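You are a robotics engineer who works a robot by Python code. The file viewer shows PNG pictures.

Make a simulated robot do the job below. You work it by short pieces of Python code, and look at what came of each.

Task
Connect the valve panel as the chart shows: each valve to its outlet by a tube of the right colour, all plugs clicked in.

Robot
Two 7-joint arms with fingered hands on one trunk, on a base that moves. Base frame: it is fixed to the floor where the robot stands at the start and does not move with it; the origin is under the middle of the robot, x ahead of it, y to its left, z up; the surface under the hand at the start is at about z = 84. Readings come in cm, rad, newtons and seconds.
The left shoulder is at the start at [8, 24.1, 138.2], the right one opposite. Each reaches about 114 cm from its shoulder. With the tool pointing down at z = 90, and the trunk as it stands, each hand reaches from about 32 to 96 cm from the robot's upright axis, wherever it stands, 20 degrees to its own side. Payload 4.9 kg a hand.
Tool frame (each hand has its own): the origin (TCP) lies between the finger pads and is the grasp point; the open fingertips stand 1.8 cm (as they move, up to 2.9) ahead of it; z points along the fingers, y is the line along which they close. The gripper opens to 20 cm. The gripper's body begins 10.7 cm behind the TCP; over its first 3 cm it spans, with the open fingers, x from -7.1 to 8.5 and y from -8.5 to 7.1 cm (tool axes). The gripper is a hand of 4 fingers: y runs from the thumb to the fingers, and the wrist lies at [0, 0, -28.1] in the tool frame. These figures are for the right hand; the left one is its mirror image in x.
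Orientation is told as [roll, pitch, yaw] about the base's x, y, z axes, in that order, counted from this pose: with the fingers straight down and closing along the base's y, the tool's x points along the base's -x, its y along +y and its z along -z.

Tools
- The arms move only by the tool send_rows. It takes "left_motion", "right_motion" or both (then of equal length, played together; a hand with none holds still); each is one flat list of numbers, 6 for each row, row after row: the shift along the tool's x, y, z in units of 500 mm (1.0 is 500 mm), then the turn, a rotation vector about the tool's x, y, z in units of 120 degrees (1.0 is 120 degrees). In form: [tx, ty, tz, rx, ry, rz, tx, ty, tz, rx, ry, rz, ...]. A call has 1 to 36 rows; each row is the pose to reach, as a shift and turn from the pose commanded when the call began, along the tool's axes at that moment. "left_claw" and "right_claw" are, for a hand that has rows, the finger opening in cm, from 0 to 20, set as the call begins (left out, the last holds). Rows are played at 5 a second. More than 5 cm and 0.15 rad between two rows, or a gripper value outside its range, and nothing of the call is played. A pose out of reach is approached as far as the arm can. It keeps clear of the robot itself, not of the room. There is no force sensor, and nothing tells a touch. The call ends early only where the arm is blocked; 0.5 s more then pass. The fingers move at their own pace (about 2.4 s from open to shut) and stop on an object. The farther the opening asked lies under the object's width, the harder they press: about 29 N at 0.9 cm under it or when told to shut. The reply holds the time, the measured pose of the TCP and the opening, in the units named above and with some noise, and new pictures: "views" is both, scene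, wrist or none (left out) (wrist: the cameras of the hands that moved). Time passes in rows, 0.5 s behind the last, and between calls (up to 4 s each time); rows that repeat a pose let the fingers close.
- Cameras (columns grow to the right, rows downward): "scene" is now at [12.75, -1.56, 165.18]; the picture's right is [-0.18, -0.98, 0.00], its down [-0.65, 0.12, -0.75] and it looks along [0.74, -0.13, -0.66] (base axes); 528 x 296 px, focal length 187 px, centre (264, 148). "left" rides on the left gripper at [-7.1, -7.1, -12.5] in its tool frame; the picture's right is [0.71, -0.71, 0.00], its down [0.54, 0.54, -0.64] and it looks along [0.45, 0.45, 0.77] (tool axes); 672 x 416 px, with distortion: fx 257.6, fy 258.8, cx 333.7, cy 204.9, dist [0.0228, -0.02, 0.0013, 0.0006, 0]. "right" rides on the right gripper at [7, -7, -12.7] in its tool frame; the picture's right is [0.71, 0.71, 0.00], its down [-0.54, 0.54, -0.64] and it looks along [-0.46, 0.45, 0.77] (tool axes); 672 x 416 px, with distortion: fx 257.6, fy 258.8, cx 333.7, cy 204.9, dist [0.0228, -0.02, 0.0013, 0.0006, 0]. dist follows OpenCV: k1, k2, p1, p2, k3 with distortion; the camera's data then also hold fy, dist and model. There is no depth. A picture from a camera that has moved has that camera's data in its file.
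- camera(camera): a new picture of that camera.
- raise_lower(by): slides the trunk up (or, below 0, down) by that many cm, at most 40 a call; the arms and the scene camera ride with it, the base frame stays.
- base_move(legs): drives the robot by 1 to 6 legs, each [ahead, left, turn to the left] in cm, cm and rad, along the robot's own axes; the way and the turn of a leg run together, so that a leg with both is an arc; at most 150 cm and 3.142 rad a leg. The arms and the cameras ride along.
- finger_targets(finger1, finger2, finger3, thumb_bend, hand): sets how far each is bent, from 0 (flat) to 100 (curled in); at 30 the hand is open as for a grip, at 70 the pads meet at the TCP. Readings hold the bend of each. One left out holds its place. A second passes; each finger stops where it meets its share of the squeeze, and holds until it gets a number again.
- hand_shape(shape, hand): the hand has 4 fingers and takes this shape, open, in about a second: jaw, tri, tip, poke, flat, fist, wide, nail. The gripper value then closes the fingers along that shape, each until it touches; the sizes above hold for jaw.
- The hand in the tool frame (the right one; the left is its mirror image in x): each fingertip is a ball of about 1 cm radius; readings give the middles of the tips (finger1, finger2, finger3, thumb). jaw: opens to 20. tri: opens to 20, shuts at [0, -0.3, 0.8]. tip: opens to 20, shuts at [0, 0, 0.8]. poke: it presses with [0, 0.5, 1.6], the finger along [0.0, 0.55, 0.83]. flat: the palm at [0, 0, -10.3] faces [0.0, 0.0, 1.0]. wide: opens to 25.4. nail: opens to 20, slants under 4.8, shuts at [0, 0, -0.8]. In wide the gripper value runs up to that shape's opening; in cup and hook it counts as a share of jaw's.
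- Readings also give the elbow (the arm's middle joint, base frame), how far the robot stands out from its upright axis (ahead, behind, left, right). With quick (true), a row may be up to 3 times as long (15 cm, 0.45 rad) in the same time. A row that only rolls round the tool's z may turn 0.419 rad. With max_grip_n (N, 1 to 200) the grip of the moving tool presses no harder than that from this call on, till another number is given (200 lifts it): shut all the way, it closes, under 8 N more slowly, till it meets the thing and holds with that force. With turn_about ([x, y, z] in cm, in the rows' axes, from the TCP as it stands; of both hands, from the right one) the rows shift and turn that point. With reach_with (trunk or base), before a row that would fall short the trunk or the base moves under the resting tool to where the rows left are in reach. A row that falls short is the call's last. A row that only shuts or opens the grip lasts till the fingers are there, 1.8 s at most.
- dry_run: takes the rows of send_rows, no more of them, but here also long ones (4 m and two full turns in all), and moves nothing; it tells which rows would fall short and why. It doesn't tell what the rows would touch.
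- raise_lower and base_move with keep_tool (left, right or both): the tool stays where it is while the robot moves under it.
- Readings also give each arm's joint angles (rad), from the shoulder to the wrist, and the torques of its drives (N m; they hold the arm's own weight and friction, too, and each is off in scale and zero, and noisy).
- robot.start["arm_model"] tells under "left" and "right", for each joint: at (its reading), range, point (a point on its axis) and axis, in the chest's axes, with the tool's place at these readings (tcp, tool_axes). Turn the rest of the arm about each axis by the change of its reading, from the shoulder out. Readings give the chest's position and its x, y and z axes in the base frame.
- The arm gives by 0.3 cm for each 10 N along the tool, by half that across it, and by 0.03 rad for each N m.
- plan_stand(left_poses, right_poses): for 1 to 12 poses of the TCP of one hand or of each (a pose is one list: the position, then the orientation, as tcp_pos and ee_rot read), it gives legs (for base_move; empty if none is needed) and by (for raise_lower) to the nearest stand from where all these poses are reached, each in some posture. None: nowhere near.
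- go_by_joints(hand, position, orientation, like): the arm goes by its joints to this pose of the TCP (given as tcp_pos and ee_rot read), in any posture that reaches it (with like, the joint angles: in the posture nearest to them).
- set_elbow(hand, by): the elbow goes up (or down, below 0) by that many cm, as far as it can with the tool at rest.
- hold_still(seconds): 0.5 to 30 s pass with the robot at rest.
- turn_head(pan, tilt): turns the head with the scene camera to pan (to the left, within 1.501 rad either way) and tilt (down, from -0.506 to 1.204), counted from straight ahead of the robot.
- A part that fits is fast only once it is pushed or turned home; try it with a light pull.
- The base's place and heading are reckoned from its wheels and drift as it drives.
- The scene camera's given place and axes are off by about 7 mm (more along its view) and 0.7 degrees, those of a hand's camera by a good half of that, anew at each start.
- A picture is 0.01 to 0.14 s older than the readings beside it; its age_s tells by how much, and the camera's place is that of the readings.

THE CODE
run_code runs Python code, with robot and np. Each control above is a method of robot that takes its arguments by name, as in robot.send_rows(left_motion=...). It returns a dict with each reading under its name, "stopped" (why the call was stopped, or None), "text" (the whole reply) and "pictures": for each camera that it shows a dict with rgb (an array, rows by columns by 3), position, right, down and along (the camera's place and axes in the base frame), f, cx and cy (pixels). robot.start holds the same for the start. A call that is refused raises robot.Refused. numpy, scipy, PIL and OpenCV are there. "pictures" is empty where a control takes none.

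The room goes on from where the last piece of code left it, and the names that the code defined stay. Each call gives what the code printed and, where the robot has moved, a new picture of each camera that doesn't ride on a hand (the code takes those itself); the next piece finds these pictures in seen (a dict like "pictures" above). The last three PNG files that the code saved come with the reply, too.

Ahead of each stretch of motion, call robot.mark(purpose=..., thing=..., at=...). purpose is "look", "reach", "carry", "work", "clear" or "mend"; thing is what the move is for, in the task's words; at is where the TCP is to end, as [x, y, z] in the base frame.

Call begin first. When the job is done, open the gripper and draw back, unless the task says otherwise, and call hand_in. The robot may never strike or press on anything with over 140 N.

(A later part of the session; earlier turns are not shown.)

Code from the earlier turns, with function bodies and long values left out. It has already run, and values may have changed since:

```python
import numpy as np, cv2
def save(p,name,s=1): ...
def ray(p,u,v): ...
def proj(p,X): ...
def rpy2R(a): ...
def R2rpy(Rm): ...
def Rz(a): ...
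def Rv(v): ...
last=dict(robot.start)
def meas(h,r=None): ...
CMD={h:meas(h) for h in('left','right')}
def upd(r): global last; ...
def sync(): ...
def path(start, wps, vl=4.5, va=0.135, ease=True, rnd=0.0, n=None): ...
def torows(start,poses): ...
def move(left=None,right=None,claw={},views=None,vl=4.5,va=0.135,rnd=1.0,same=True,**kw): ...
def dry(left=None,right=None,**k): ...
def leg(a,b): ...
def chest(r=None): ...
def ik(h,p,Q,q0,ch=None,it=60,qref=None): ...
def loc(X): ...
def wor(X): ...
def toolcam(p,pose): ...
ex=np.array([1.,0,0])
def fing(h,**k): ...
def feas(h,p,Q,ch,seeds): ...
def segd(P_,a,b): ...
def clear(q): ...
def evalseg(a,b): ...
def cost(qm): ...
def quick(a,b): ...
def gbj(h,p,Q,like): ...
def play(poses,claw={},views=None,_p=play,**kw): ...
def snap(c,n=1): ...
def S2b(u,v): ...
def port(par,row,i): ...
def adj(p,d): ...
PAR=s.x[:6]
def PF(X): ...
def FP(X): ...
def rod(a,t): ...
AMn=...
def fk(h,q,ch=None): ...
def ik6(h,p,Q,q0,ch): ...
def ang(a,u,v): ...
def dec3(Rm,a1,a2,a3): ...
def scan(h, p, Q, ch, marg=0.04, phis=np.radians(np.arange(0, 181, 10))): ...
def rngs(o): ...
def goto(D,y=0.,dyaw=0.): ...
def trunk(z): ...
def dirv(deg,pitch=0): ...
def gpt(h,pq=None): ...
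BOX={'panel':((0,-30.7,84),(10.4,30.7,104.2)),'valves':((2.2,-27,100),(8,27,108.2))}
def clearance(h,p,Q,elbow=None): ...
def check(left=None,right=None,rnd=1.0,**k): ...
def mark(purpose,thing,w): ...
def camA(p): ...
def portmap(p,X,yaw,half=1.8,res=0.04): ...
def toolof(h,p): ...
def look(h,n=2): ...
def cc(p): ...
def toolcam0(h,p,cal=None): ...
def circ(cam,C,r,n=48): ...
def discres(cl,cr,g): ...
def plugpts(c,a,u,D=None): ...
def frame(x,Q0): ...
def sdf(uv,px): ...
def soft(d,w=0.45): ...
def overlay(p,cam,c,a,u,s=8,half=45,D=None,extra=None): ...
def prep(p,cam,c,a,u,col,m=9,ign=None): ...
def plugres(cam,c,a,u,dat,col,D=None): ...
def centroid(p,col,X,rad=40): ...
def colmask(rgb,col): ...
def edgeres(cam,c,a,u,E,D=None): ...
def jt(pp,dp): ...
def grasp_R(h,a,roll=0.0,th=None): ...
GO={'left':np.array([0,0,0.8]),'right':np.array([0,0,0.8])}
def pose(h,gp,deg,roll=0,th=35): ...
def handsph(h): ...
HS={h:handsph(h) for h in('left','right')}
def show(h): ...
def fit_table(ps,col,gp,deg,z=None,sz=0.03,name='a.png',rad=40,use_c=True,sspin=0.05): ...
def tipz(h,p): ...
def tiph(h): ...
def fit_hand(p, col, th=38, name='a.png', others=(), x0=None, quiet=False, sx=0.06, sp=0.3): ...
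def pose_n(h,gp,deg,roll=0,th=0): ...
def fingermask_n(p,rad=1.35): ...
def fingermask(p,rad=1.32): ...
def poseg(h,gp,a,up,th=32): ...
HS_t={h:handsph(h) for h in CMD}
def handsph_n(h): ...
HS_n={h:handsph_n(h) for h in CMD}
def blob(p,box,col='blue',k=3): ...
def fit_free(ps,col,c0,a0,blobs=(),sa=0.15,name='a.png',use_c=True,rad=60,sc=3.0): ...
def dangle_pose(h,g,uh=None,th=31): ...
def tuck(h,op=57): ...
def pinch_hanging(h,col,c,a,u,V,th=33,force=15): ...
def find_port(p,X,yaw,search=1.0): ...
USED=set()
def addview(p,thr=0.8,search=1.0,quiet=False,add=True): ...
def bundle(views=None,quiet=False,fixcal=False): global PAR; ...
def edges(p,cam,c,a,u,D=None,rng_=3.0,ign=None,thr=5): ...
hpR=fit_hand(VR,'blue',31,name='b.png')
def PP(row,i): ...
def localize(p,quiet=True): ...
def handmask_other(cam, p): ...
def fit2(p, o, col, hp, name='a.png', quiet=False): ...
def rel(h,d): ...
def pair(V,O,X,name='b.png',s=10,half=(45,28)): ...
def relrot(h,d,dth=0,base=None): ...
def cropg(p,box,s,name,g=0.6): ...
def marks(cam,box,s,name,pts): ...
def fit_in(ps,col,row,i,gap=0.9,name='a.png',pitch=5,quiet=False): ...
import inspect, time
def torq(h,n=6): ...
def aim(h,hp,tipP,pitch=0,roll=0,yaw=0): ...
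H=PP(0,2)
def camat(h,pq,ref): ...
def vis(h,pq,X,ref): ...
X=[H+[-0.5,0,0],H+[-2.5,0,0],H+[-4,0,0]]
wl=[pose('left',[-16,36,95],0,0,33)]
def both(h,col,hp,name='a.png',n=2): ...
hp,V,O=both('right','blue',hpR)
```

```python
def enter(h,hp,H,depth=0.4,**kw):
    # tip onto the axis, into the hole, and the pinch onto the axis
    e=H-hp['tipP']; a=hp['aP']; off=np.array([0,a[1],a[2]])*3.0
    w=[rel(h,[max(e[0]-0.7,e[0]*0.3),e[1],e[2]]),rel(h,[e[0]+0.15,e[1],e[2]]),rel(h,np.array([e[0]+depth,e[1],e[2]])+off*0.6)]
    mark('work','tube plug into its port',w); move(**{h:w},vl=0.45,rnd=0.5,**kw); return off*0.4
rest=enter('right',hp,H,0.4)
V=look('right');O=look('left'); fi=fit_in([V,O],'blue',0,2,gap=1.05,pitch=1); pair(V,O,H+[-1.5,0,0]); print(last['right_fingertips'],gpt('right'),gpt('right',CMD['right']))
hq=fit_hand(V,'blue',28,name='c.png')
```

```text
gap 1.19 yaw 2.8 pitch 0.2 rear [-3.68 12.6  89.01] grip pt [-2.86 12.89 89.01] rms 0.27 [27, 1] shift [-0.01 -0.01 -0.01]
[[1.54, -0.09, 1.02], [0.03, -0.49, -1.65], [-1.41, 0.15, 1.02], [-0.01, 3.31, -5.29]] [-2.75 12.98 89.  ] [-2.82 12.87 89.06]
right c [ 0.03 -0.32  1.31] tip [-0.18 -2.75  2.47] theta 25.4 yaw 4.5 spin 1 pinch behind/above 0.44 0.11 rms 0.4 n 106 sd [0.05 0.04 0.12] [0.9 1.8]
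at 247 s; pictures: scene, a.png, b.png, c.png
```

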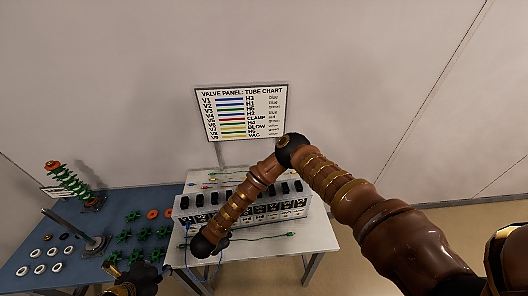

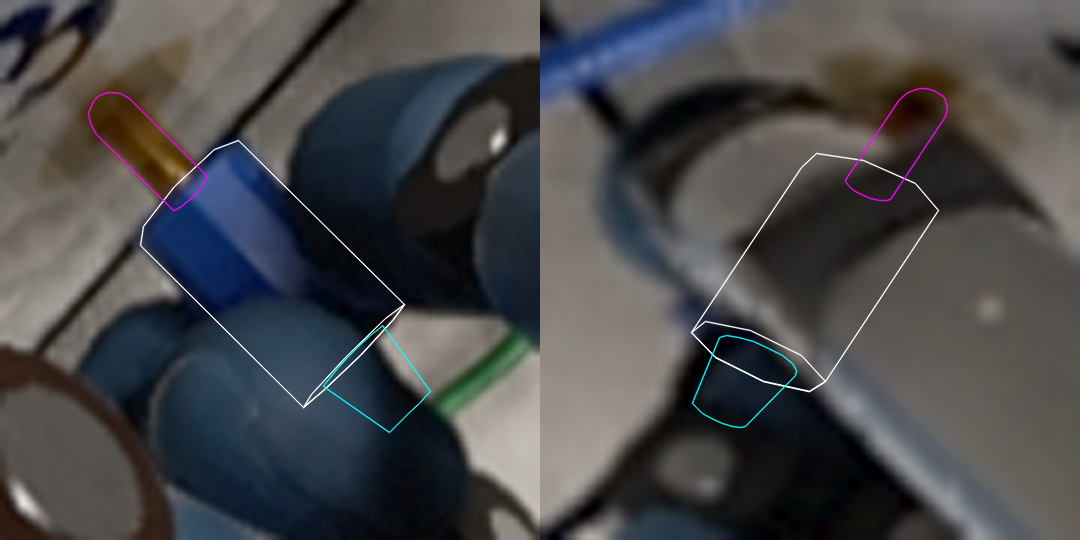

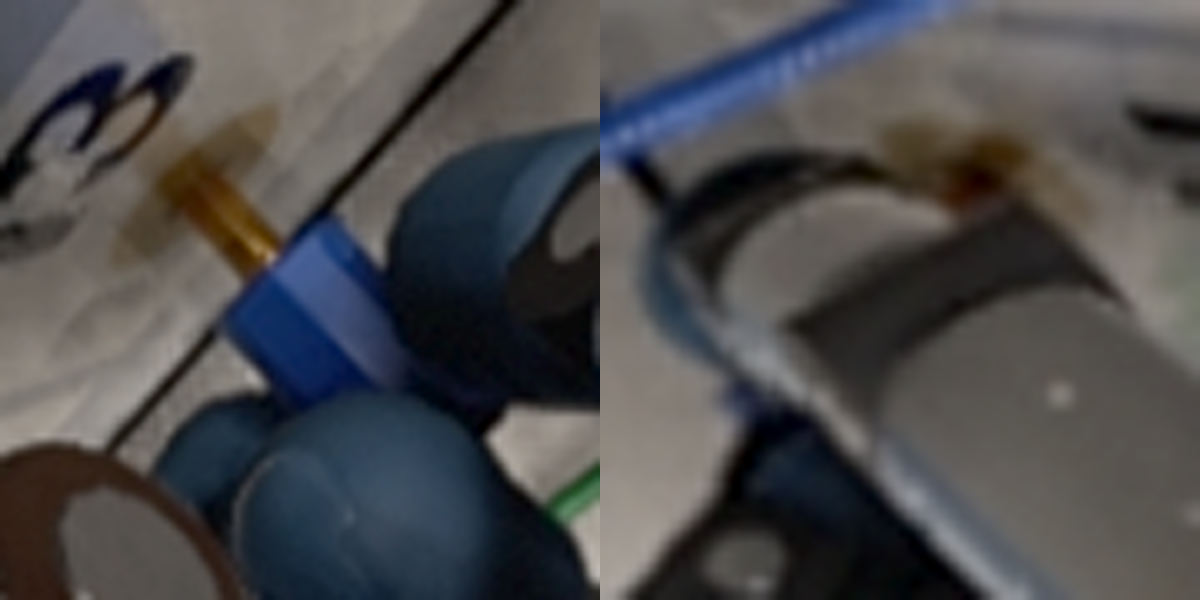

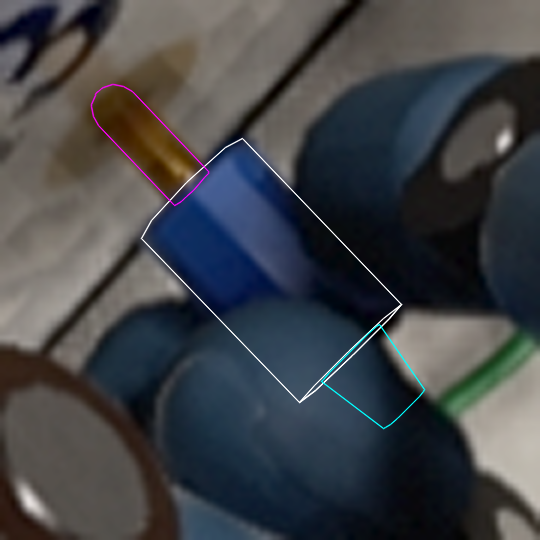

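```python
tkr='right_joint torques'
move(right=[rel('right',rest+[0.1,0,0])],max_grip_n=30); print(last['right_fingertips'])
fing('right',finger1=72,finger3=72); t0=np.array(last[tkr])
V=look('right',1); hq=fit_hand(V,'blue',28,name='c.png')
move(right=[rel('right',[0.9,0,0])],vl=0.3); print(last['right_fingertips'],np.array(last[tkr])-t0,gpt('right'),gpt('right',CMD['right']))
V=look('right');O=look('left'); fi=fit_in([V,O],'blue',0,2,gap=0.5,pitch=1); pair(V,O,H+[-1.5,0,0])
print((fi['c']-fi['gp']))
```

```text
[[1.35, -0.01, 1.16], [0.03, -0.49, -1.65], [-1.5, 0.03, 1.15], [-0.01, 3.31, -5.29]]
right [67.0, 81.0, 67.0, 100.0] [[1.51, 0.0, 1.13], [0.03, -0.49, -1.65], [-1.55, 0.16, 1.02], [-0.01, 3.31, -5.29]] 5.82
right c [-0.04 -0.23  1.47] tip [-0.01 -2.83  2.2 ] theta 15.6 yaw -0.7 spin 4 pinch behind/above 0.41 0.3 rms 0.3 n 95 sd [0.05 0.05 0.11] [1.7 3.6]
[[1.27, 0.14, 1.02], [0.03, -0.49, -1.65], [-1.32, 0.14, 0.9], [-0.01, 3.31, -5.29]] [ 0.94  1.39  0.02 -1.09 -0.41 -0.1  -0.11] [-1.7  13.01 89.18] [-1.82 12.88 89.14]
gap 0.76 yaw -1.9 pitch 3.0 rear [-3.26 12.89 88.85] grip pt [-1.89 12.97 89.06] rms 0.14 [9, 5] shift [-0. -0. -0.]
[-0.11 -0.12 -0.14]
at 250 s; pictures: scene, c.png, a.png, b.png
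```

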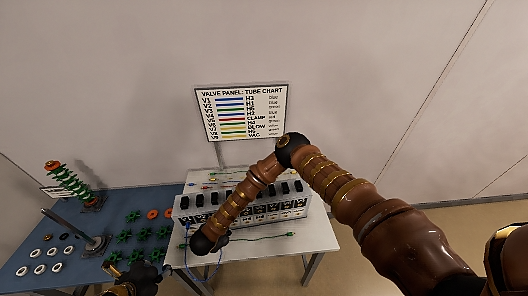

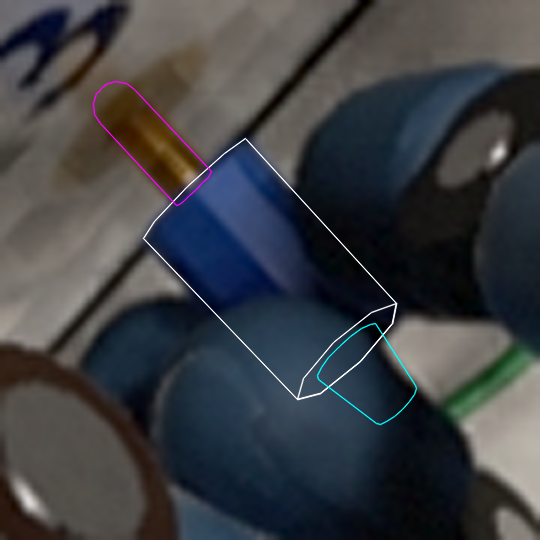

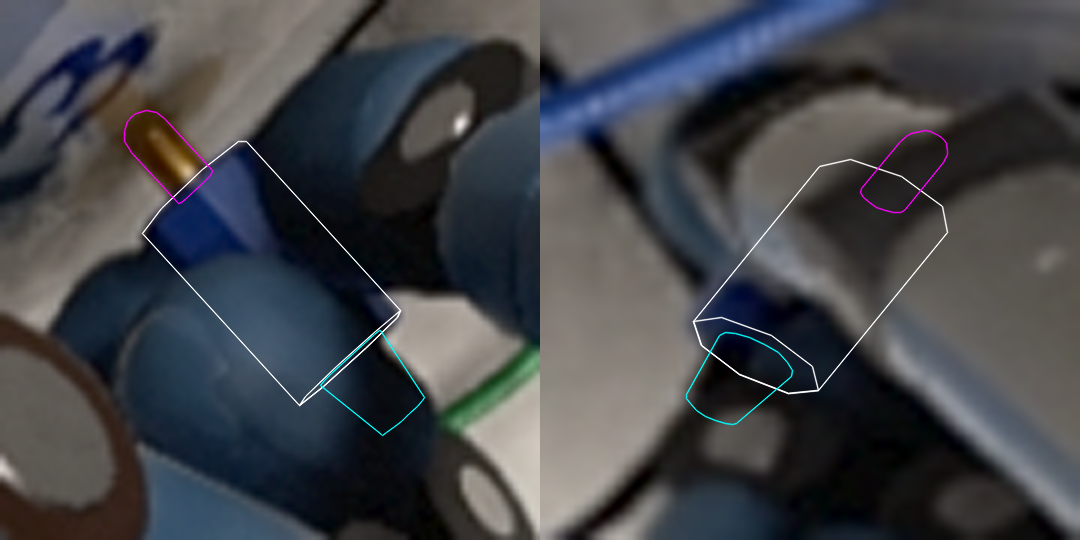

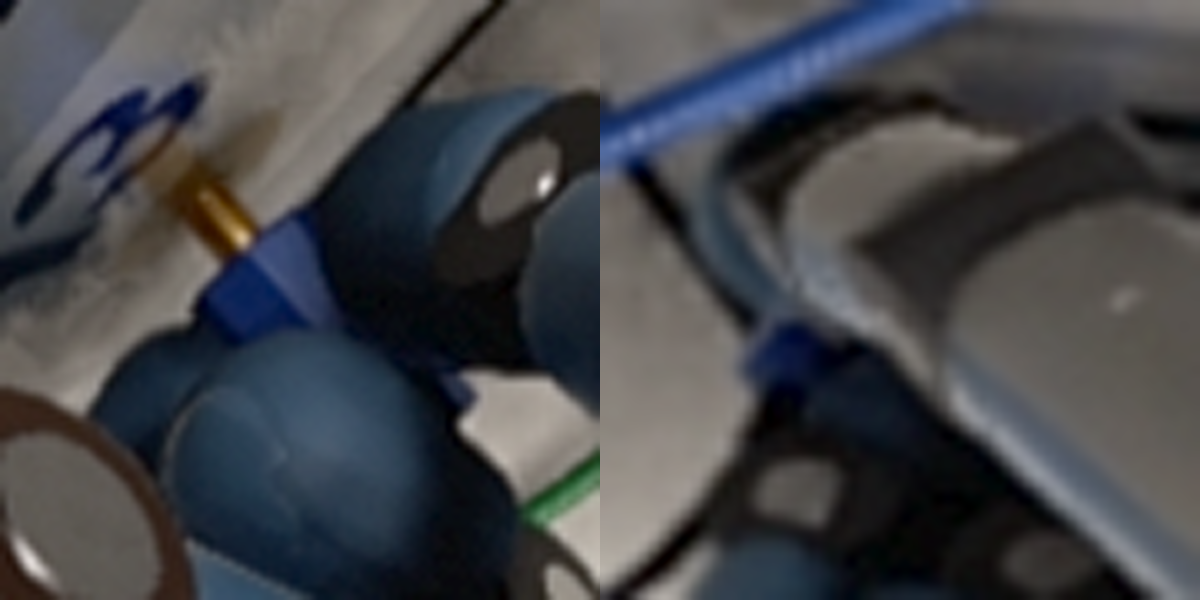

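```python
def gloc(h,V):
    # grip point of this hand, tied to the ports that its camera sees
    if 'ports' not in V: addview(V,quiet=True,add=False)
    cam=localize(V); ct=toolcam0(h,V); Q=camA(cam)@camA(ct).T; t=cam['position']-Q@ct['position']; return PF(t+Q@GO[h])
g=gloc('right',V); print(g,len(V['ports']))
tgt=H+[-4.45,0,-0.1]; w=[rel('right',tgt-g-[0.1,0,0])]
mark('work','blue tube, plug in H3',w); fing('right',finger1=65,finger3=65); move(right=w,vl=1.0,max_grip_n=15)
V=look('right');O=look('left'); fi=fit_in([V,O],'blue',0,2,gap=0.9,pitch=3); pair(V,O,H+[-2,0,0]); print(last['right_fingertips'])
```

```text
[-1.89 12.97 89.06] 2
right [65.0, 81.0, 65.0, 100.0] [[2.2, -0.07, 0.83], [0.03, -0.49, -1.65], [-2.21, 0.02, 0.83], [-0.01, 3.31, -5.29]] 5.79
gap 0.75 yaw -3.1 pitch 3.0 rear [-3.24 12.94 88.84] grip pt [-4.49 12.74 88.96] rms 0.20 [76, 20] shift [ 0.    0.02 -0.01]
[[2.2, -0.07, 0.83], [-0.01, -0.49, -1.46], [-2.21, 0.02, 0.83], [-0.01, 3.31, -5.29]]
at 253 s; pictures: scene, a.png, b.png
```

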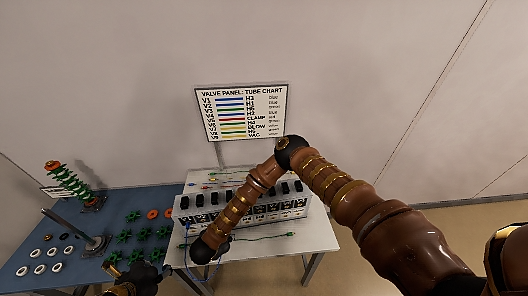

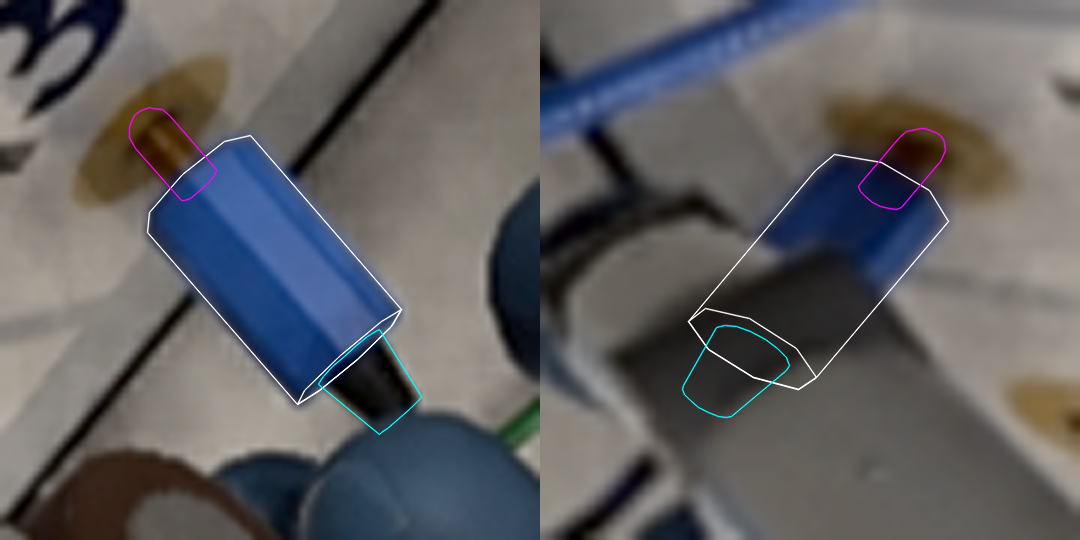

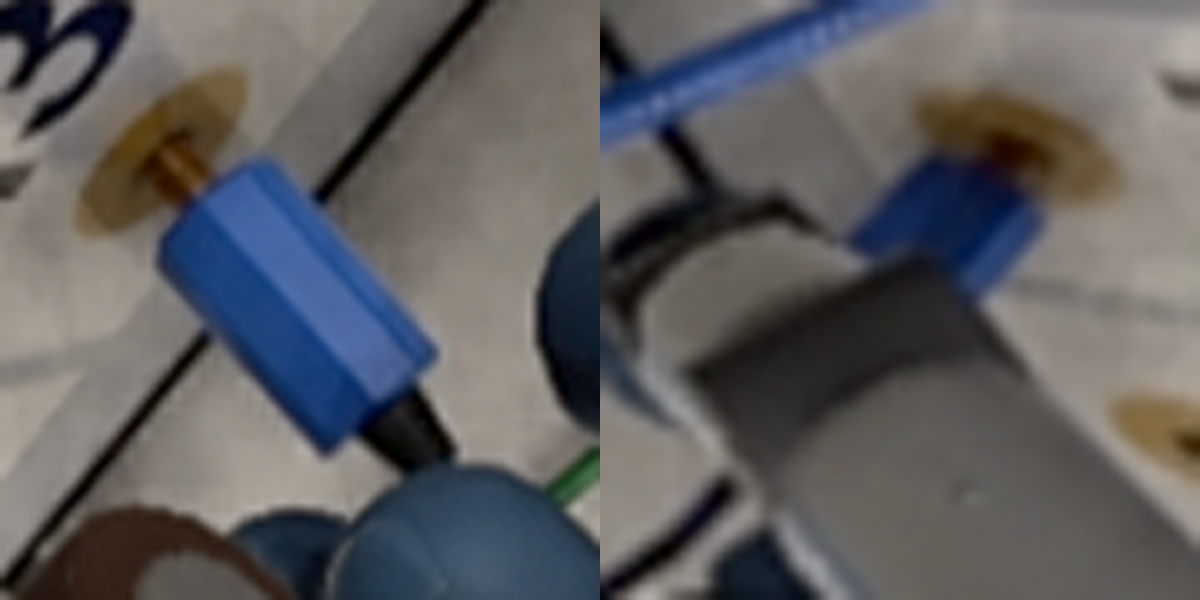

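```python
g=fi['gp']; move(right=[rel('right',[fi['rear'][0]-0.95-g[0],0.1,-0.1])]); g=np.array([fi['rear'][0]-0.95,g[1]+0.1,g[2]-0.1])
fing('right',finger1=70,finger3=70); e=H-g; t0=np.array(last[tkr])
w=[rel('right',[0.25,e[1],e[2]]),rel('right',[-2.4-g[0],e[1],e[2]])]; move(right=w,vl=0.3)
print(last['right_fingertips'],np.array(last[tkr])-t0,gpt('right'),gpt('right',CMD['right']))
V=look('right');O=look('left'); pair(V,O,H+[-1.5,0,0]); print(gloc('right',V))
```

```text
right [69.0, 81.0, 69.0, 100.0] [[1.18, 0.0, 0.91], [-0.03, -0.49, -1.46], [-1.24, 0.04, 0.92], [0.01, 3.34, -5.23]] 5.62
right off by [-0.5   0.52  0.1 ] [ 0.01  0.01 -0.  ]
[[1.16, 0.28, 0.87], [-0.02, -0.46, -1.51], [-0.97, 0.51, 0.82], [-0.03, 3.38, -5.3]] [ 6.3   8.95 -0.68 -9.19 -3.08 -2.29 -0.08] [-3.12 12.7  89.16] [-2.38 12.71 89.07]
[-3.32 12.83 89.11]
at 257 s; pictures: scene, b.png
```

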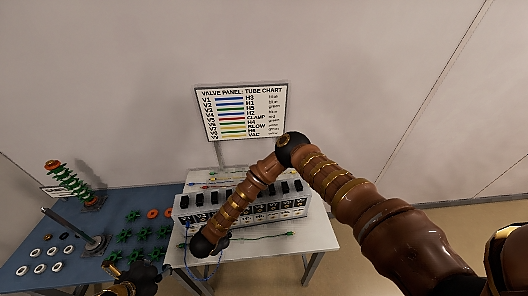

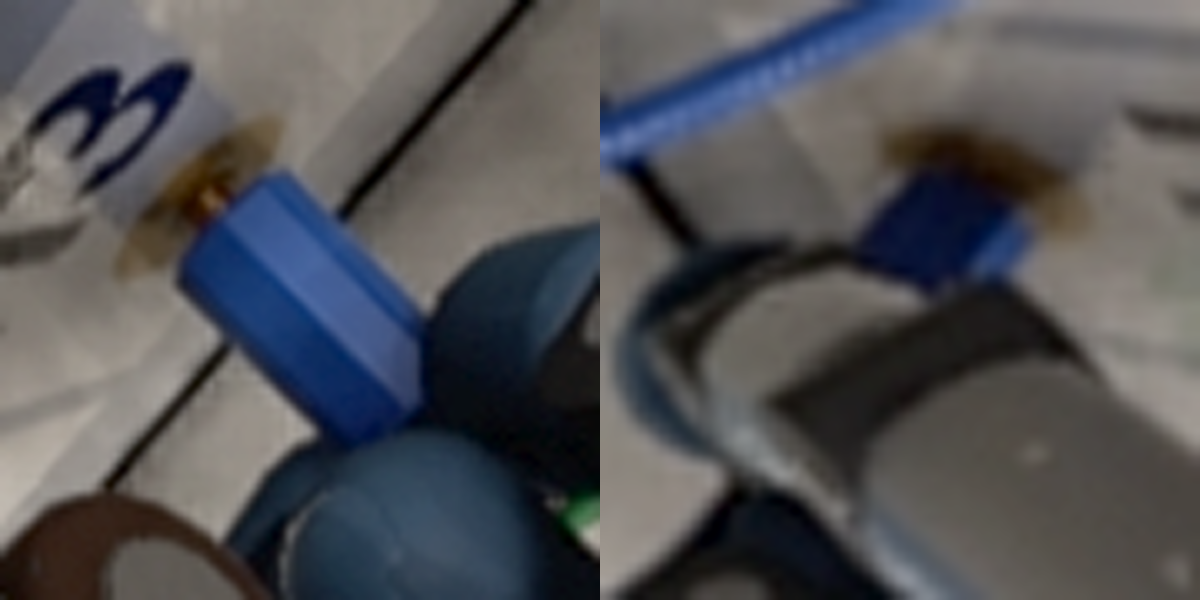

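```python
def jac(h,q=None,X=None):
    m=AMn[h]; q=np.array(last[h+'_joint angles']) if q is None else q; c,C=chest(); R=np.eye(3); t=np.zeros(3); ax=[];pt=[]
    for k in range(7):
        a=R@m['a'][k]; p=R@m['p'][k]+t; ax.append(C@a); pt.append(c+C@p); Rk=rod(a,q[k]-m['at'][k]); R=Rk@R; t=Rk@(t-p)+p
    X=meas(h)[0] if X is None else X
    return np.array([np.cross(a,X-p)/100 for a,p in zip(ax,pt)])
def force(h,t0):
    J=jac(h); d=np.array(last[h+'_joint torques'])-t0; w=np.array([1,1,1,1,2.5,2.5,2.5]); F=np.linalg.lstsq(J*w[:,None],d*w,rcond=None)[0]; return (F@Rz(PAR[2])).round(1)
print(force('right',t0), jac('right')@(Rz(PAR[2])@ex))
fi=fit_in([V,O],'blue',0,2,gap=0.4,pitch=0)
```

```text
[17.3  0.3 -2.6] [ 0.37  0.6   0.   -0.54 -0.19 -0.15 -0.  ]
gap 0.40 yaw 0.2 pitch 2.9 rear [-2.9  12.75 88.87] grip pt [-3.31 12.85 89.11] rms 0.20 [58, 8] shift [0.01 0.02 0.01]
at 257 s; pictures: a.png
```

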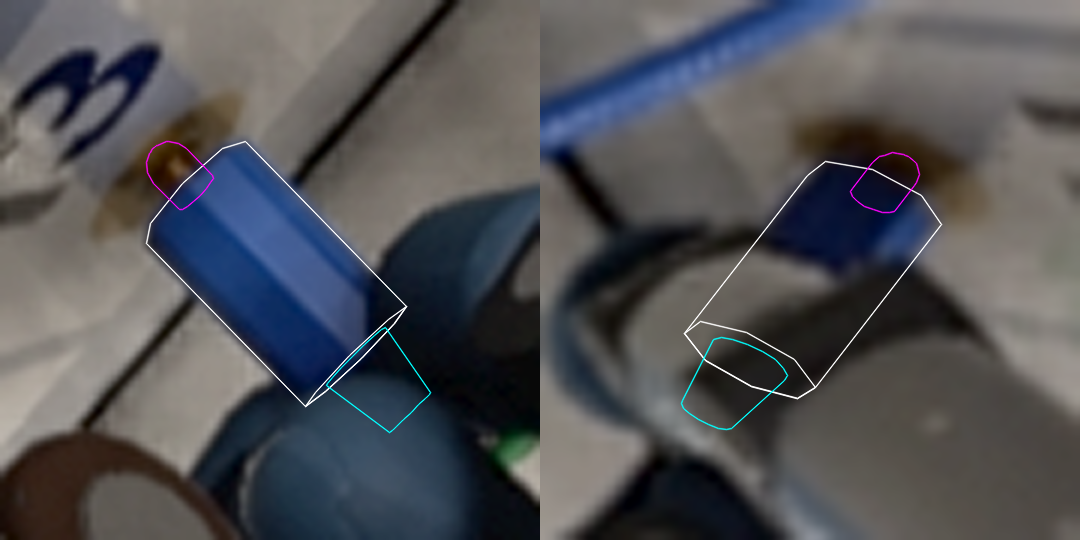

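```python
move(right=[rel('right',[0.5,0,0.05])],vl=0.25); print(last['right_fingertips'],force('right',t0),gpt('right'),gpt('right',CMD['right']))
V=look('right');O=look('left'); pair(V,O,H+[-1.5,0,0]); print(gloc('right',V))
```

```text
right off by [-0.44  0.68  0.14] [ 0.    0.01 -0.  ]
[[1.16, 0.6, 0.79], [-0.02, -0.62, -1.54], [-1.0, 0.92, 0.73], [-0.06, 3.32, -5.29]] [20.   0.4 -4.2] [-2.69 12.85 89.25] [-1.88 12.71 89.12]
[-2.89 12.84 89.21]
at 258 s; pictures: scene, b.png
```

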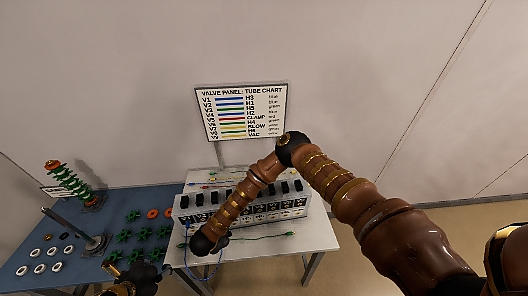

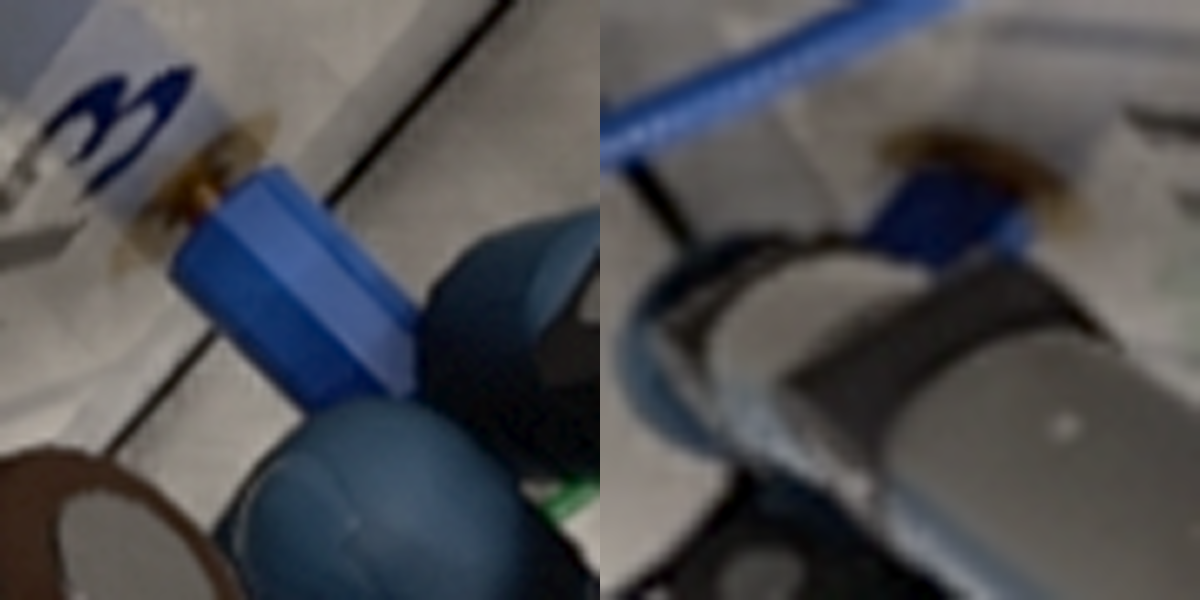

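```python
move(right=[rel('right',[0,0,0.33])],vl=0.2); print(last['right_fingertips'],force('right',t0),gpt('right'),gpt('right',CMD['right']))
V=look('right');O=look('left'); pair(V,O,H+[-1.5,0,0]); print(gloc('right',V)); fi=fit_in([V,O],'blue',0,2,gap=0.3,pitch=0)
```

```text
right off by [-0.25  0.58 -0.08] [0.01 0.01 0.  ]
[[1.21, 0.56, 1.0], [-0.02, -0.62, -1.54], [-0.95, 0.78, 0.78], [-0.06, 3.32, -5.29]] [15.5 -0.4 -0.8] [-2.49 12.92 89.36] [-1.88 12.71 89.45]
[-2.64 12.84 89.35]
gap 0.06 yaw 0.9 pitch -0.2 rear [-2.55 12.72 89.03] grip pt [-2.63 12.86 89.35] rms 0.15 [52, 7] shift [0.01 0.02 0.  ]
at 259 s; pictures: scene, b.png, a.png
```

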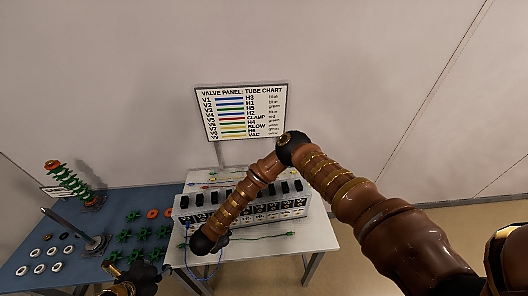

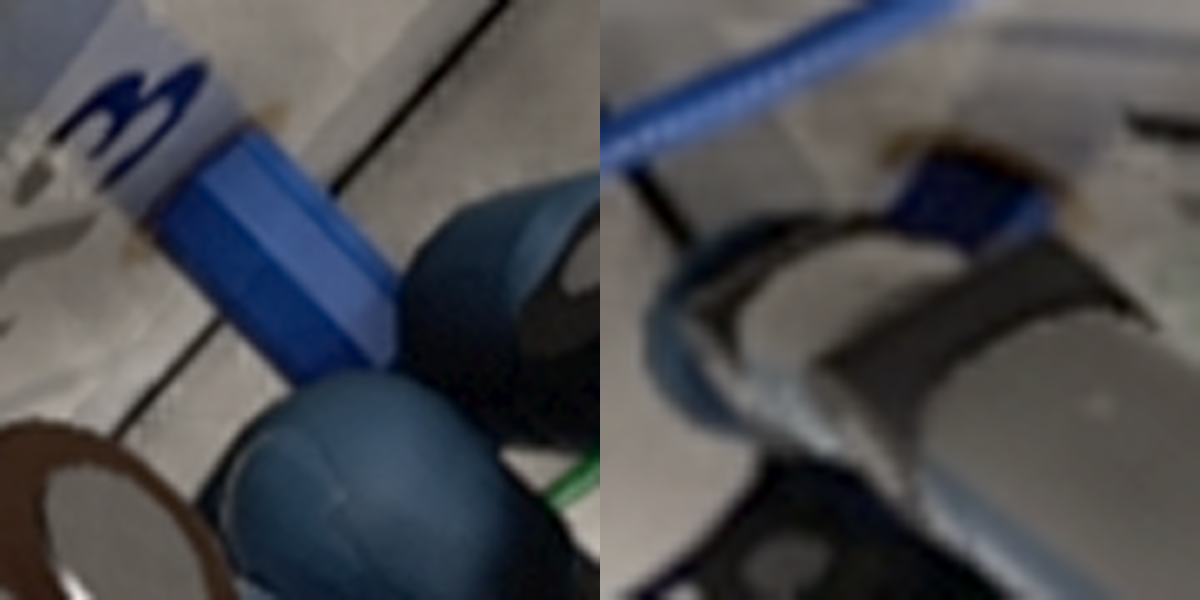

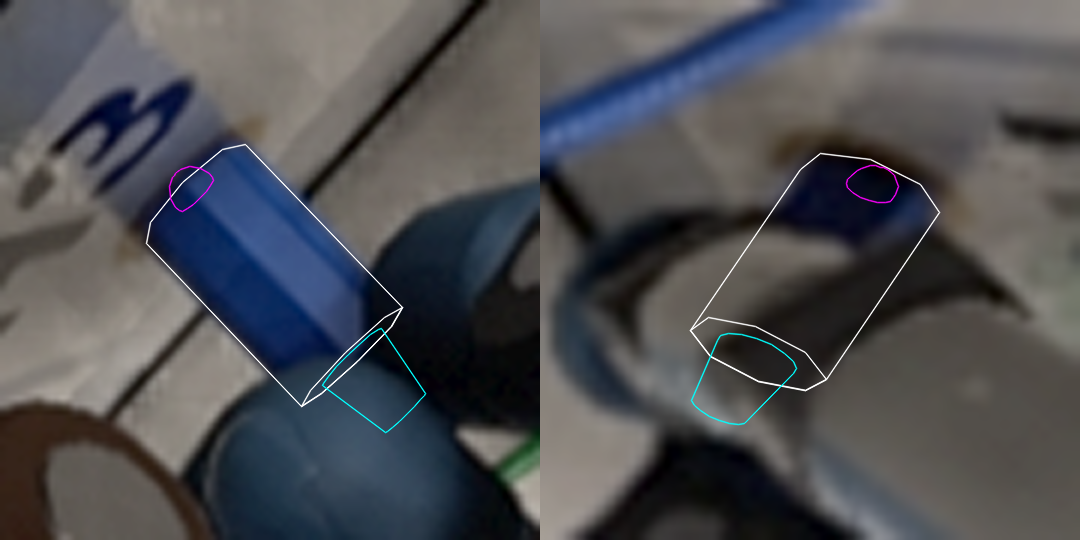

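```python
move(right=[rel('right',[-1.95,0,-0.35])],vl=0.6); print(last['right_fingertips'],force('right',t0),gpt('right'),gpt('right',CMD['right']))
V=look('right');O=look('left'); pair(V,O,H+[-1.5,0,0]); fi=fit_in([V,O],'blue',0,2,gap=0.05,pitch=0); USED.add((0,2))
print(last['trunk travel left (down, up)'],last['chest position'],last['right_shape'],last['left_shape'])
for h in CMD: print(h,'shoulder',PF(chest()[0]+chest()[1]@AMn[h]['S']),AMn[h]['lo'].round(2),AMn[h]['hi'].round(2))
print(BOX); print(HS_n['right'].round(1)); print(HS_t['right'].round(1))
```

```text
[[1.09, -0.28, 0.79], [0.0, -0.48, -1.5], [-1.1, -0.11, 0.82], [-0.06, 3.32, -5.29]] [-2.4 -0.8 -1.2] [-3.58 12.79 89.11] [-3.83 12.71 89.1 ]
gap 0.05 yaw 1.1 pitch -0.2 rear [-2.55 12.71 89.03] grip pt [-3.7  12.77 89.1 ] rms 0.20 [65, 22] shift [-0.01  0.01 -0.  ]
[-51.5, 32.5] [40.37, 62.54, 149.59] fingers fingers
left shoulder [-49.69  24.41 149.56] [-1.87 -1.15 -2.57  0.03 -2.86 -2.01 -3.  ] [1.87 2.16 2.57 2.57 2.86 2.01 3.  ]
right shoulder [-49.43 -23.78 149.68] [-1.87 -1.15 -2.57  0.03 -2.86 -2.01 -3.  ] [1.87 2.16 2.57 2.57 2.86 2.01 3.  ]
{'panel': ((0, -30.7, 84), (10.4, 30.7, 104.2)), 'valves': ((2.2, -27, 100), (8, 27, 108.2))}
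[[  0.    5.8 -11.5   1.2]
 [  0.    6.2  -9.3   1.2]
 [  0.    6.6  -7.    1.2]
 [  0.    7.   -4.8   1.2]
 [  0.    7.   -4.8   1. ]
 [  0.    5.8  -3.2   1. ]
 [  0.    4.7  -1.7   1. ]
 [  0.    4.7  -1.7   1. ]
 [  0.    2.2  -0.8   1. ]
 [  5.8   0.  -11.5   1.1]
 [  7.3   0.   -9.8   1.1]
 [  8.7   0.   -8.1   1.1]
 [ 10.2   0.   -6.4   1.1]
 [ 11.7   0.   -4.7   1.1]
 [ 13.1   0.   -3.    1.1]
 [ 14.6   0.   -1.3   1.1]
 [  0.   -5.8 -11.5   1.2]
 [  0.   -6.2  -9.3   1.2]
 [  0.   -6.6  -7.    1.2]
 [  0.   -7.   -4.8   1.2]
 [  0.   -7.   -4.8   1. ]
 [  0.   -5.8  -3.2   1. ]
 [  0.   -4.7  -1.7   1. ]
 [  0.   -4.7  -1.7   1. ]
 [  0.   -2.2  -0.8   1. ]
 [ -5.8   0.  -11.5   1.1]
 [ -7.3   0.   -9.8   1.1]
 [ -8.7   0.   -8.1   1.1]
 [-10.2   0.   -6.4   1.1]
 [-11.7   0.   -4.7   1.1]
 [-13.1   0.   -3.    1.1]
 [-14.6   0.   -1.3   1.1]
 [  4.6   0.  -13.6   2.7]
 [  3.3   3.3 -13.6   2.7]
 [  0.    4.6 -13.6   2.7]
 [ -3.3   3.3 -13.6   2.7]
 [ -4.6   0.  -13.6   2.7]
 [ -3.3  -3.3 -13.6   2.7]
 [ -0.   -4.6 -13.6   2.7]
 [  3.3  -3.3 -13.6   2.7]
 [  7.3  -7.3 -13.2   1.8]
 [  0.    0.  -17.    4.2]
 [  0.    0.  -22.    4.2]
 [  0.    0.  -28.1   5.5]]
[[  5.8   0.  -11.5   1.2]
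 [  6.1   0.   -9.2   1.2]
 [  6.4   0.   -6.9   1.2]
 [  6.7   0.   -4.6   1.2]
 [  6.7   0.   -4.6   1. ]
 [  5.6   0.   -2.8   1. ]
 [  4.4   0.   -0.9   1. ]
 [  4.4   0.   -0.9   1. ]
 [  2.8   0.    0.8   1. ]
 [ -5.8   0.  -11.5   1.2]
 [ -6.1   0.   -9.2   1.2]
 [ -6.4   0.   -6.9   1.2]
 [ -6.7   0.   -4.6   1.2]
 [ -6.7   0.   -4.6   1. ]
 [ -5.6   0.   -2.8   1. ]
 [ -4.4   0.   -0.9   1. ]
 [ -4.4   0.   -0.9   1. ]
 [ -2.8   0.    0.8   1. ]
 [  0.   -5.8 -11.5   1.4]
 [  0.   -4.9  -9.3   1.4]
 [  0.   -4.1  -7.2   1.4]
 [  0.   -3.2  -5.    1.4]
 [  0.    5.8 -11.5   1.2]
 [  0.    5.7  -9.2   1.2]
 [  0.    5.6  -6.8   1.2]
 [  0.    5.4  -4.5   1.2]
 [  0.    5.4  -4.5   1. ]
 [  0.    3.7  -3.2   1. ]
 [  0.    1.9  -1.8   1. ]
 [  4.6   0.  -13.6   2.7]
 [  3.3   3.3 -13.6   2.7]
 [  0.    4.6 -13.6   2.7]
 [ -3.3   3.3 -13.6   2.7]
 [ -4.6   0.  -13.6   2.7]
 [ -3.3  -3.3 -13.6   2.7]
 [ -0.   -4.6 -13.6   2.7]
 [  3.3  -3.3 -13.6   2.7]
 [  7.3  -7.3 -13.2   1.8]
 [  0.    0.  -17.    4.2]
 [  0.    0.  -22.    4.2]
 [  0.    0.  -28.1   5.5]]
at 260 s; pictures: scene, b.png, a.png
```

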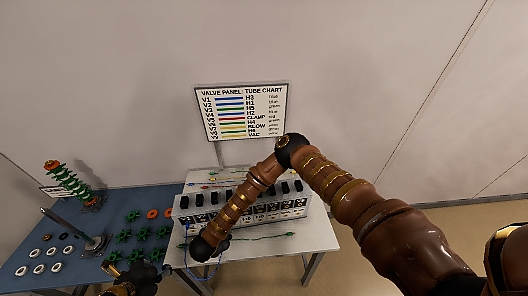

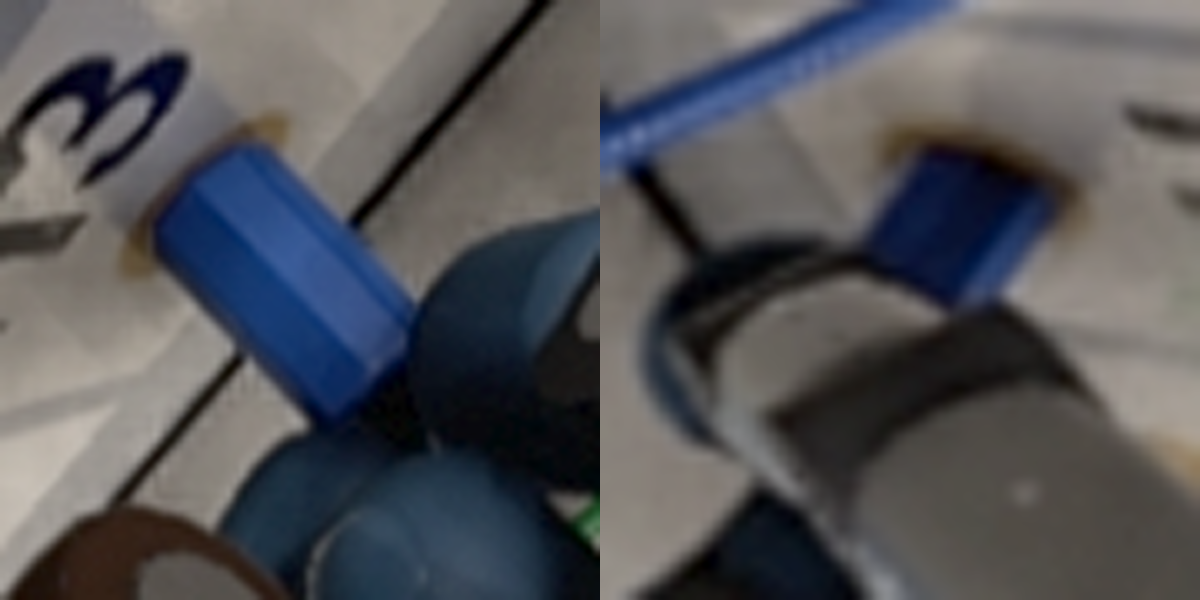

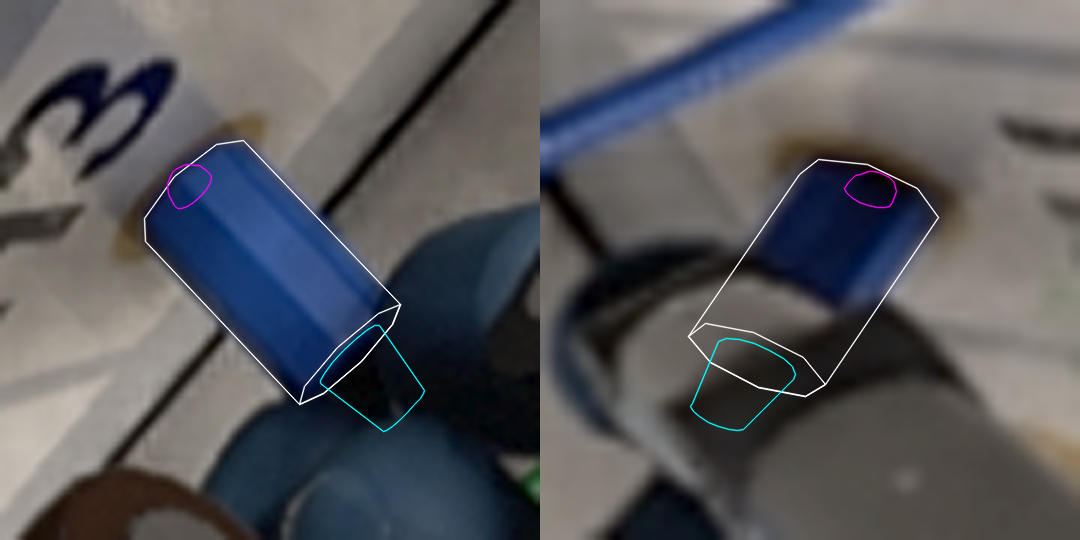

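```python
PH=np.radians(np.arange(20,141,5))
def trace(h,wps,start=None,q0=None,ch=None,every=3,quiet=False):
    q=np.array(last[h+'_joint angles']) if q0 is None else q0; ps=path(start or CMD[h],wps,rnd=1.0); ch=ch or chest(); jm=0; bad=[]; mm=9; m=AMn[h]
    for i,pq in enumerate(ps):
        s=scan(h,*pq,ch,marg=0.02,phis=PH)
        if not s: bad.append(i); continue
        b=min(s,key=lambda o:np.sum((o[1]-q)**2)+0.3*np.sum(np.maximum(0,0.35-np.minimum(o[1]-m['lo'],m['hi']-o[1]))**2)); j=np.abs(b[1]-q).max(); jm=max(jm,j); q=b[1]; mm=min(mm,np.minimum(q-m['lo'],m['hi']-q).min())
        if not quiet and (i%every==0 or i==len(ps)-1): print(' ',i,round(b[0]),q.round(2),rngs(s))
    if not quiet: print(h,'rows',len(ps),'max jump %.2f'%jm,'margin %.2f'%mm,'bad',bad)
    return q,jm,bad,mm
show('right')
HS['right']=HS_n['right']
for roll in(0,-6,6):
    for deg in(-94,-80,-108):
        pq=pose_n('right',(-8,-19.6,84.25),deg,roll); c=clearance('right',*pq); print(roll,deg,round(c['panel'],2),round(c['table'],2),rngs(scan('right',*pq,chest())))
HS['right']=HS_t['right']
for mid in(0,180):
    w=[rel('right',[-3,0,3]),pose_n('right',(-16,-2,102),mid if mid==0 else 178),pose_n('right',(-13,-19.6,97),-94)]
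    print(mid); trace('right',w,every=4)
```

```text
right grip [-3.58 12.79 89.11] q [-0.1   1.39 -2.26  1.78  0.72 -1.32 -0.77] elbow [ -6.09 -16.74 138.85] tips [[1.09, -0.28, 0.79], [0.0, -0.48, -1.5], [-1.1, -0.11, 0.82], [-0.06, 3.32, -5.29]]
0 -94 -0.23 -0.08 [  0 120]
0 -80 -0.14 -0.08 [  0 120]
0 -108 0.09 -0.08 [  0 120]
-6 -94 -0.7 -0.31 [  0 130]
-6 -80 -0.61 -0.31 [  0 130]
-6 -108 -0.4 -0.31 [  0 130]
6 -94 0.31 -0.31 [  0 120]
6 -80 0.39 -0.31 [  0 120]
6 -108 0.61 -0.31 [  0 120]
0
  0 110 [-0.09  1.41 -2.25  1.84  0.74 -1.35 -0.75] [ 20 135]
  4 95 [ 0.1   1.32 -2.07  1.99  0.84 -1.53 -0.5 ] [ 20 140]
  8 80 [ 0.35  1.17 -1.92  2.11  0.92 -1.66 -0.23] [ 50 140]
  12 80 [ 0.57  1.2  -1.91  2.24  1.07 -1.57  0.16] [ 50 140]
  16 80 [ 0.75  1.19 -1.96  2.28  1.04 -1.54  0.56] [ 50 140]
  20 80 [ 0.92  1.18 -2.01  2.29  1.   -1.52  0.94] [ 45 140]
  24 80 [ 1.08  1.16 -2.04  2.27  0.96 -1.5   1.31] [ 40 135]
  25 80 [ 1.1   1.16 -2.04  2.26  0.96 -1.5   1.36] [ 40 135]
right rows 26 max jump 0.10 margin 0.28 bad []
180
  0 110 [-0.09  1.41 -2.25  1.84  0.74 -1.35 -0.75] [ 20 135]
  4 115 [ 0.04  1.55 -2.29  2.08  0.75 -1.2  -1.14] [ 20 135]
  8 135 [ 0.    1.83 -2.46  2.2   0.87 -0.8  -1.54] [ 25 140]
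  12 135 [ 0.12  1.9  -2.41  2.25  1.19 -0.71 -2.36] [ 60 140]
  16 140 [ 0.18  1.94 -2.49  2.28  1.21 -0.65 -2.97] [ 50 140]
  20 65 [ 1.01  0.97 -1.93  2.29  0.9  -1.73  2.02] [ 45 140]
  24 85 [ 1.04  1.23 -2.07  2.27  0.99 -1.44  1.49] [ 40 135]
  25 85 [ 1.07  1.23 -2.07  2.26  0.99 -1.43  1.4 ] [ 40 135]
right rows 26 max jump 5.36 margin 0.03 bad []
at 260 s; pictures: none, as the robot has not moved
```

```python
w0=[rel('right',[-2,0,3.5]),pose('right',[-10,7,99],-8,0,22)]
mark('clear','blue tube, plug in H3',w0); fing('right',finger1=63,finger3=63); check(right=w0); move(right=w0,vl=3)
w=[pose_n('right',(-16,-5,101),0),pose_n('right',(-11,-19.6,91),-100,2)]
HS['right']=HS_n['right']; ok=check(right=w)
mark('reach','green tube, right plug',[pose_n('right',(-8,-19.6,84.25),-100)]); move(right=w,claw={'right':2.6},va=0.145,max_grip_n=200)
print(last['right_shape'],last['right_opening']); show('right')
V=look('right'); save(V,'b.png',2); c,deg=fit_table([V],'green',(-8,-19.6,84.8),-94)
```

```text
right [65.0, 81.0, 64.0, 100.0] [[2.3, -0.01, 0.82], [0.03, -0.57, -1.59], [-2.18, -0.02, 0.85], [-0.03, 3.28, -5.48]] 5.89
right 5 rows {'panel': 3.4, 'table': 5.4} unreach [] end [ 50 120]
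hands gap 9.3 max grip dist 29.9
right 25 rows {'panel': -0.1, 'valves': 2.1} unreach [] end [ 30 120]
hands gap 11.6 max grip dist 56.1
nail 2.62
right grip [-10.86 -19.56  90.32] q [ 1.17  0.99 -2.08  2.15  0.78 -1.52  1.34] elbow [-31.68 -55.87 123.61] tips [[14.62, -0.02, -1.29], [0.05, 2.3, -0.7], [-14.27, 0.0, -0.97], [0.05, -2.26, -0.64]]
green [ -7.19 -19.71  84.85] yaw -91.4 pitch/spin [ 0.2 -2.2] rms px 0.16 n 99
at 269 s; pictures: scene, b.png, a.png
```

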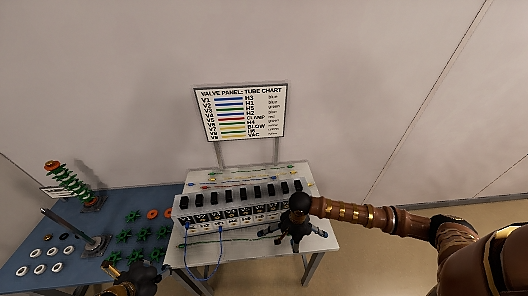

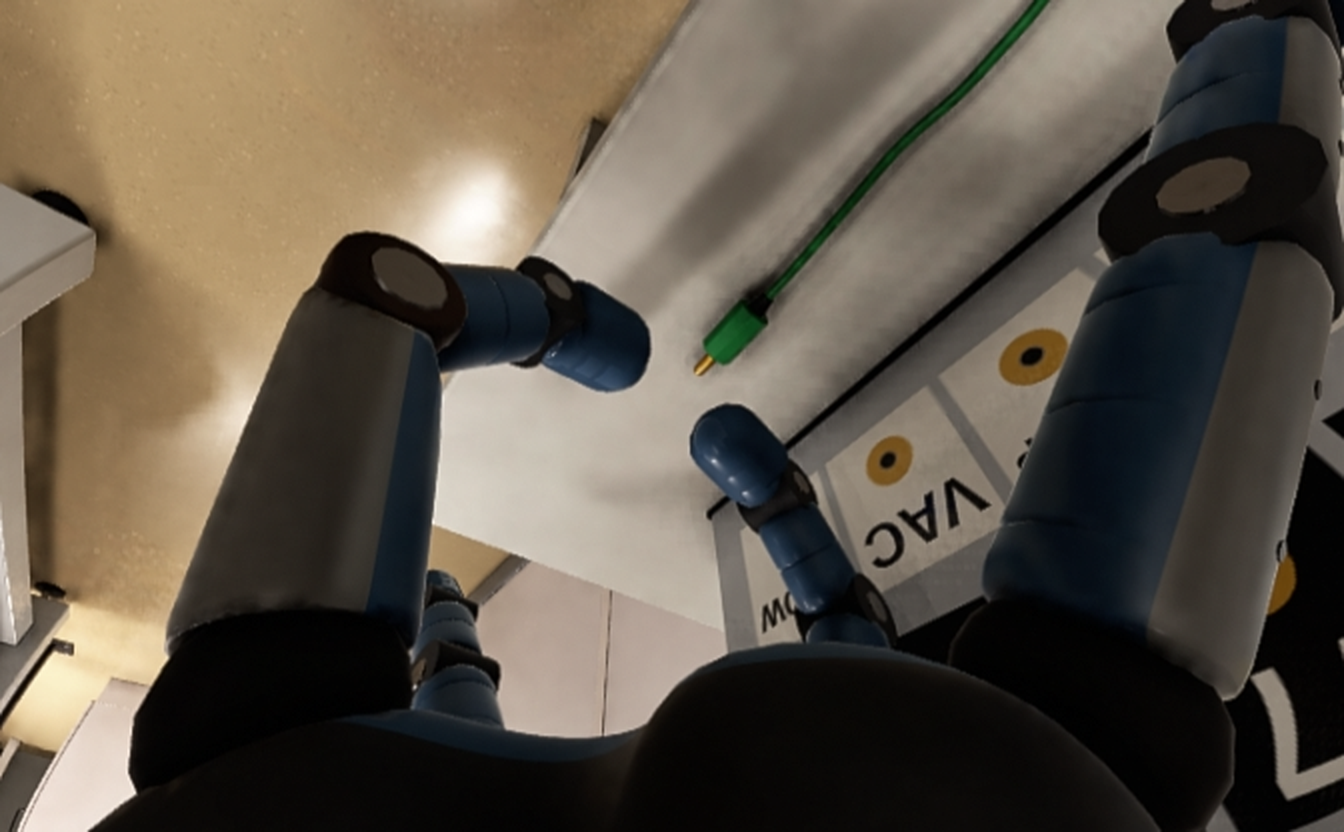

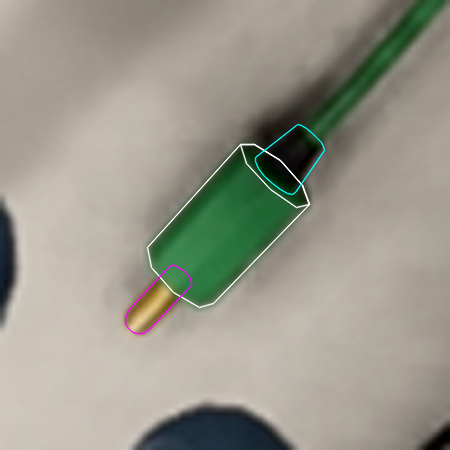

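```python
addview(V,add=False); localize(V,quiet=False)
ct=toolcam0('right',V)
cropg(V,(340,180,470,330),6,'a.png')
def onx(uv,x):
    o,d=ray(ct,*uv); return o+d*(x-o[0])/d[0]
for uv in((437,303),(396,244),(204,136),(279,142)): print(uv,onx(uv,1.0).round(2))
w=[pose_n('right',(-7.65,-19.7,87.2),-93,10),pose_n('right',(-7.65,-19.7,84.95),-93,10),pose_n('right',(-8.05,-19.7,84.6),-93,5),pose_n('right',(-8.7,-19.7,84.27),-93,0)]
for pq in w: c_=clearance('right',*pq); print(round(c_['panel'],2),round(c_['table'],2))
```

```text
right ports L7(0.97 -0.05 +0.09) L8(0.97 +0.00 +0.13)
loc right [-0.09  0.05 -0.02] [ 0.9 -0.3  0.4] res 0.6
(437, 303) [ 1.    7.51 -4.74]
(396, 244) [ 1.    4.27 -2.14]
(204, 136) [ 1.   -7.43 -4.5 ]
(279, 142) [ 1.   -4.87 -1.33]
0.35 2.48
0.35 0.23
0.25 0.08
0.46 -0.06
at 269 s; pictures: a.png
```

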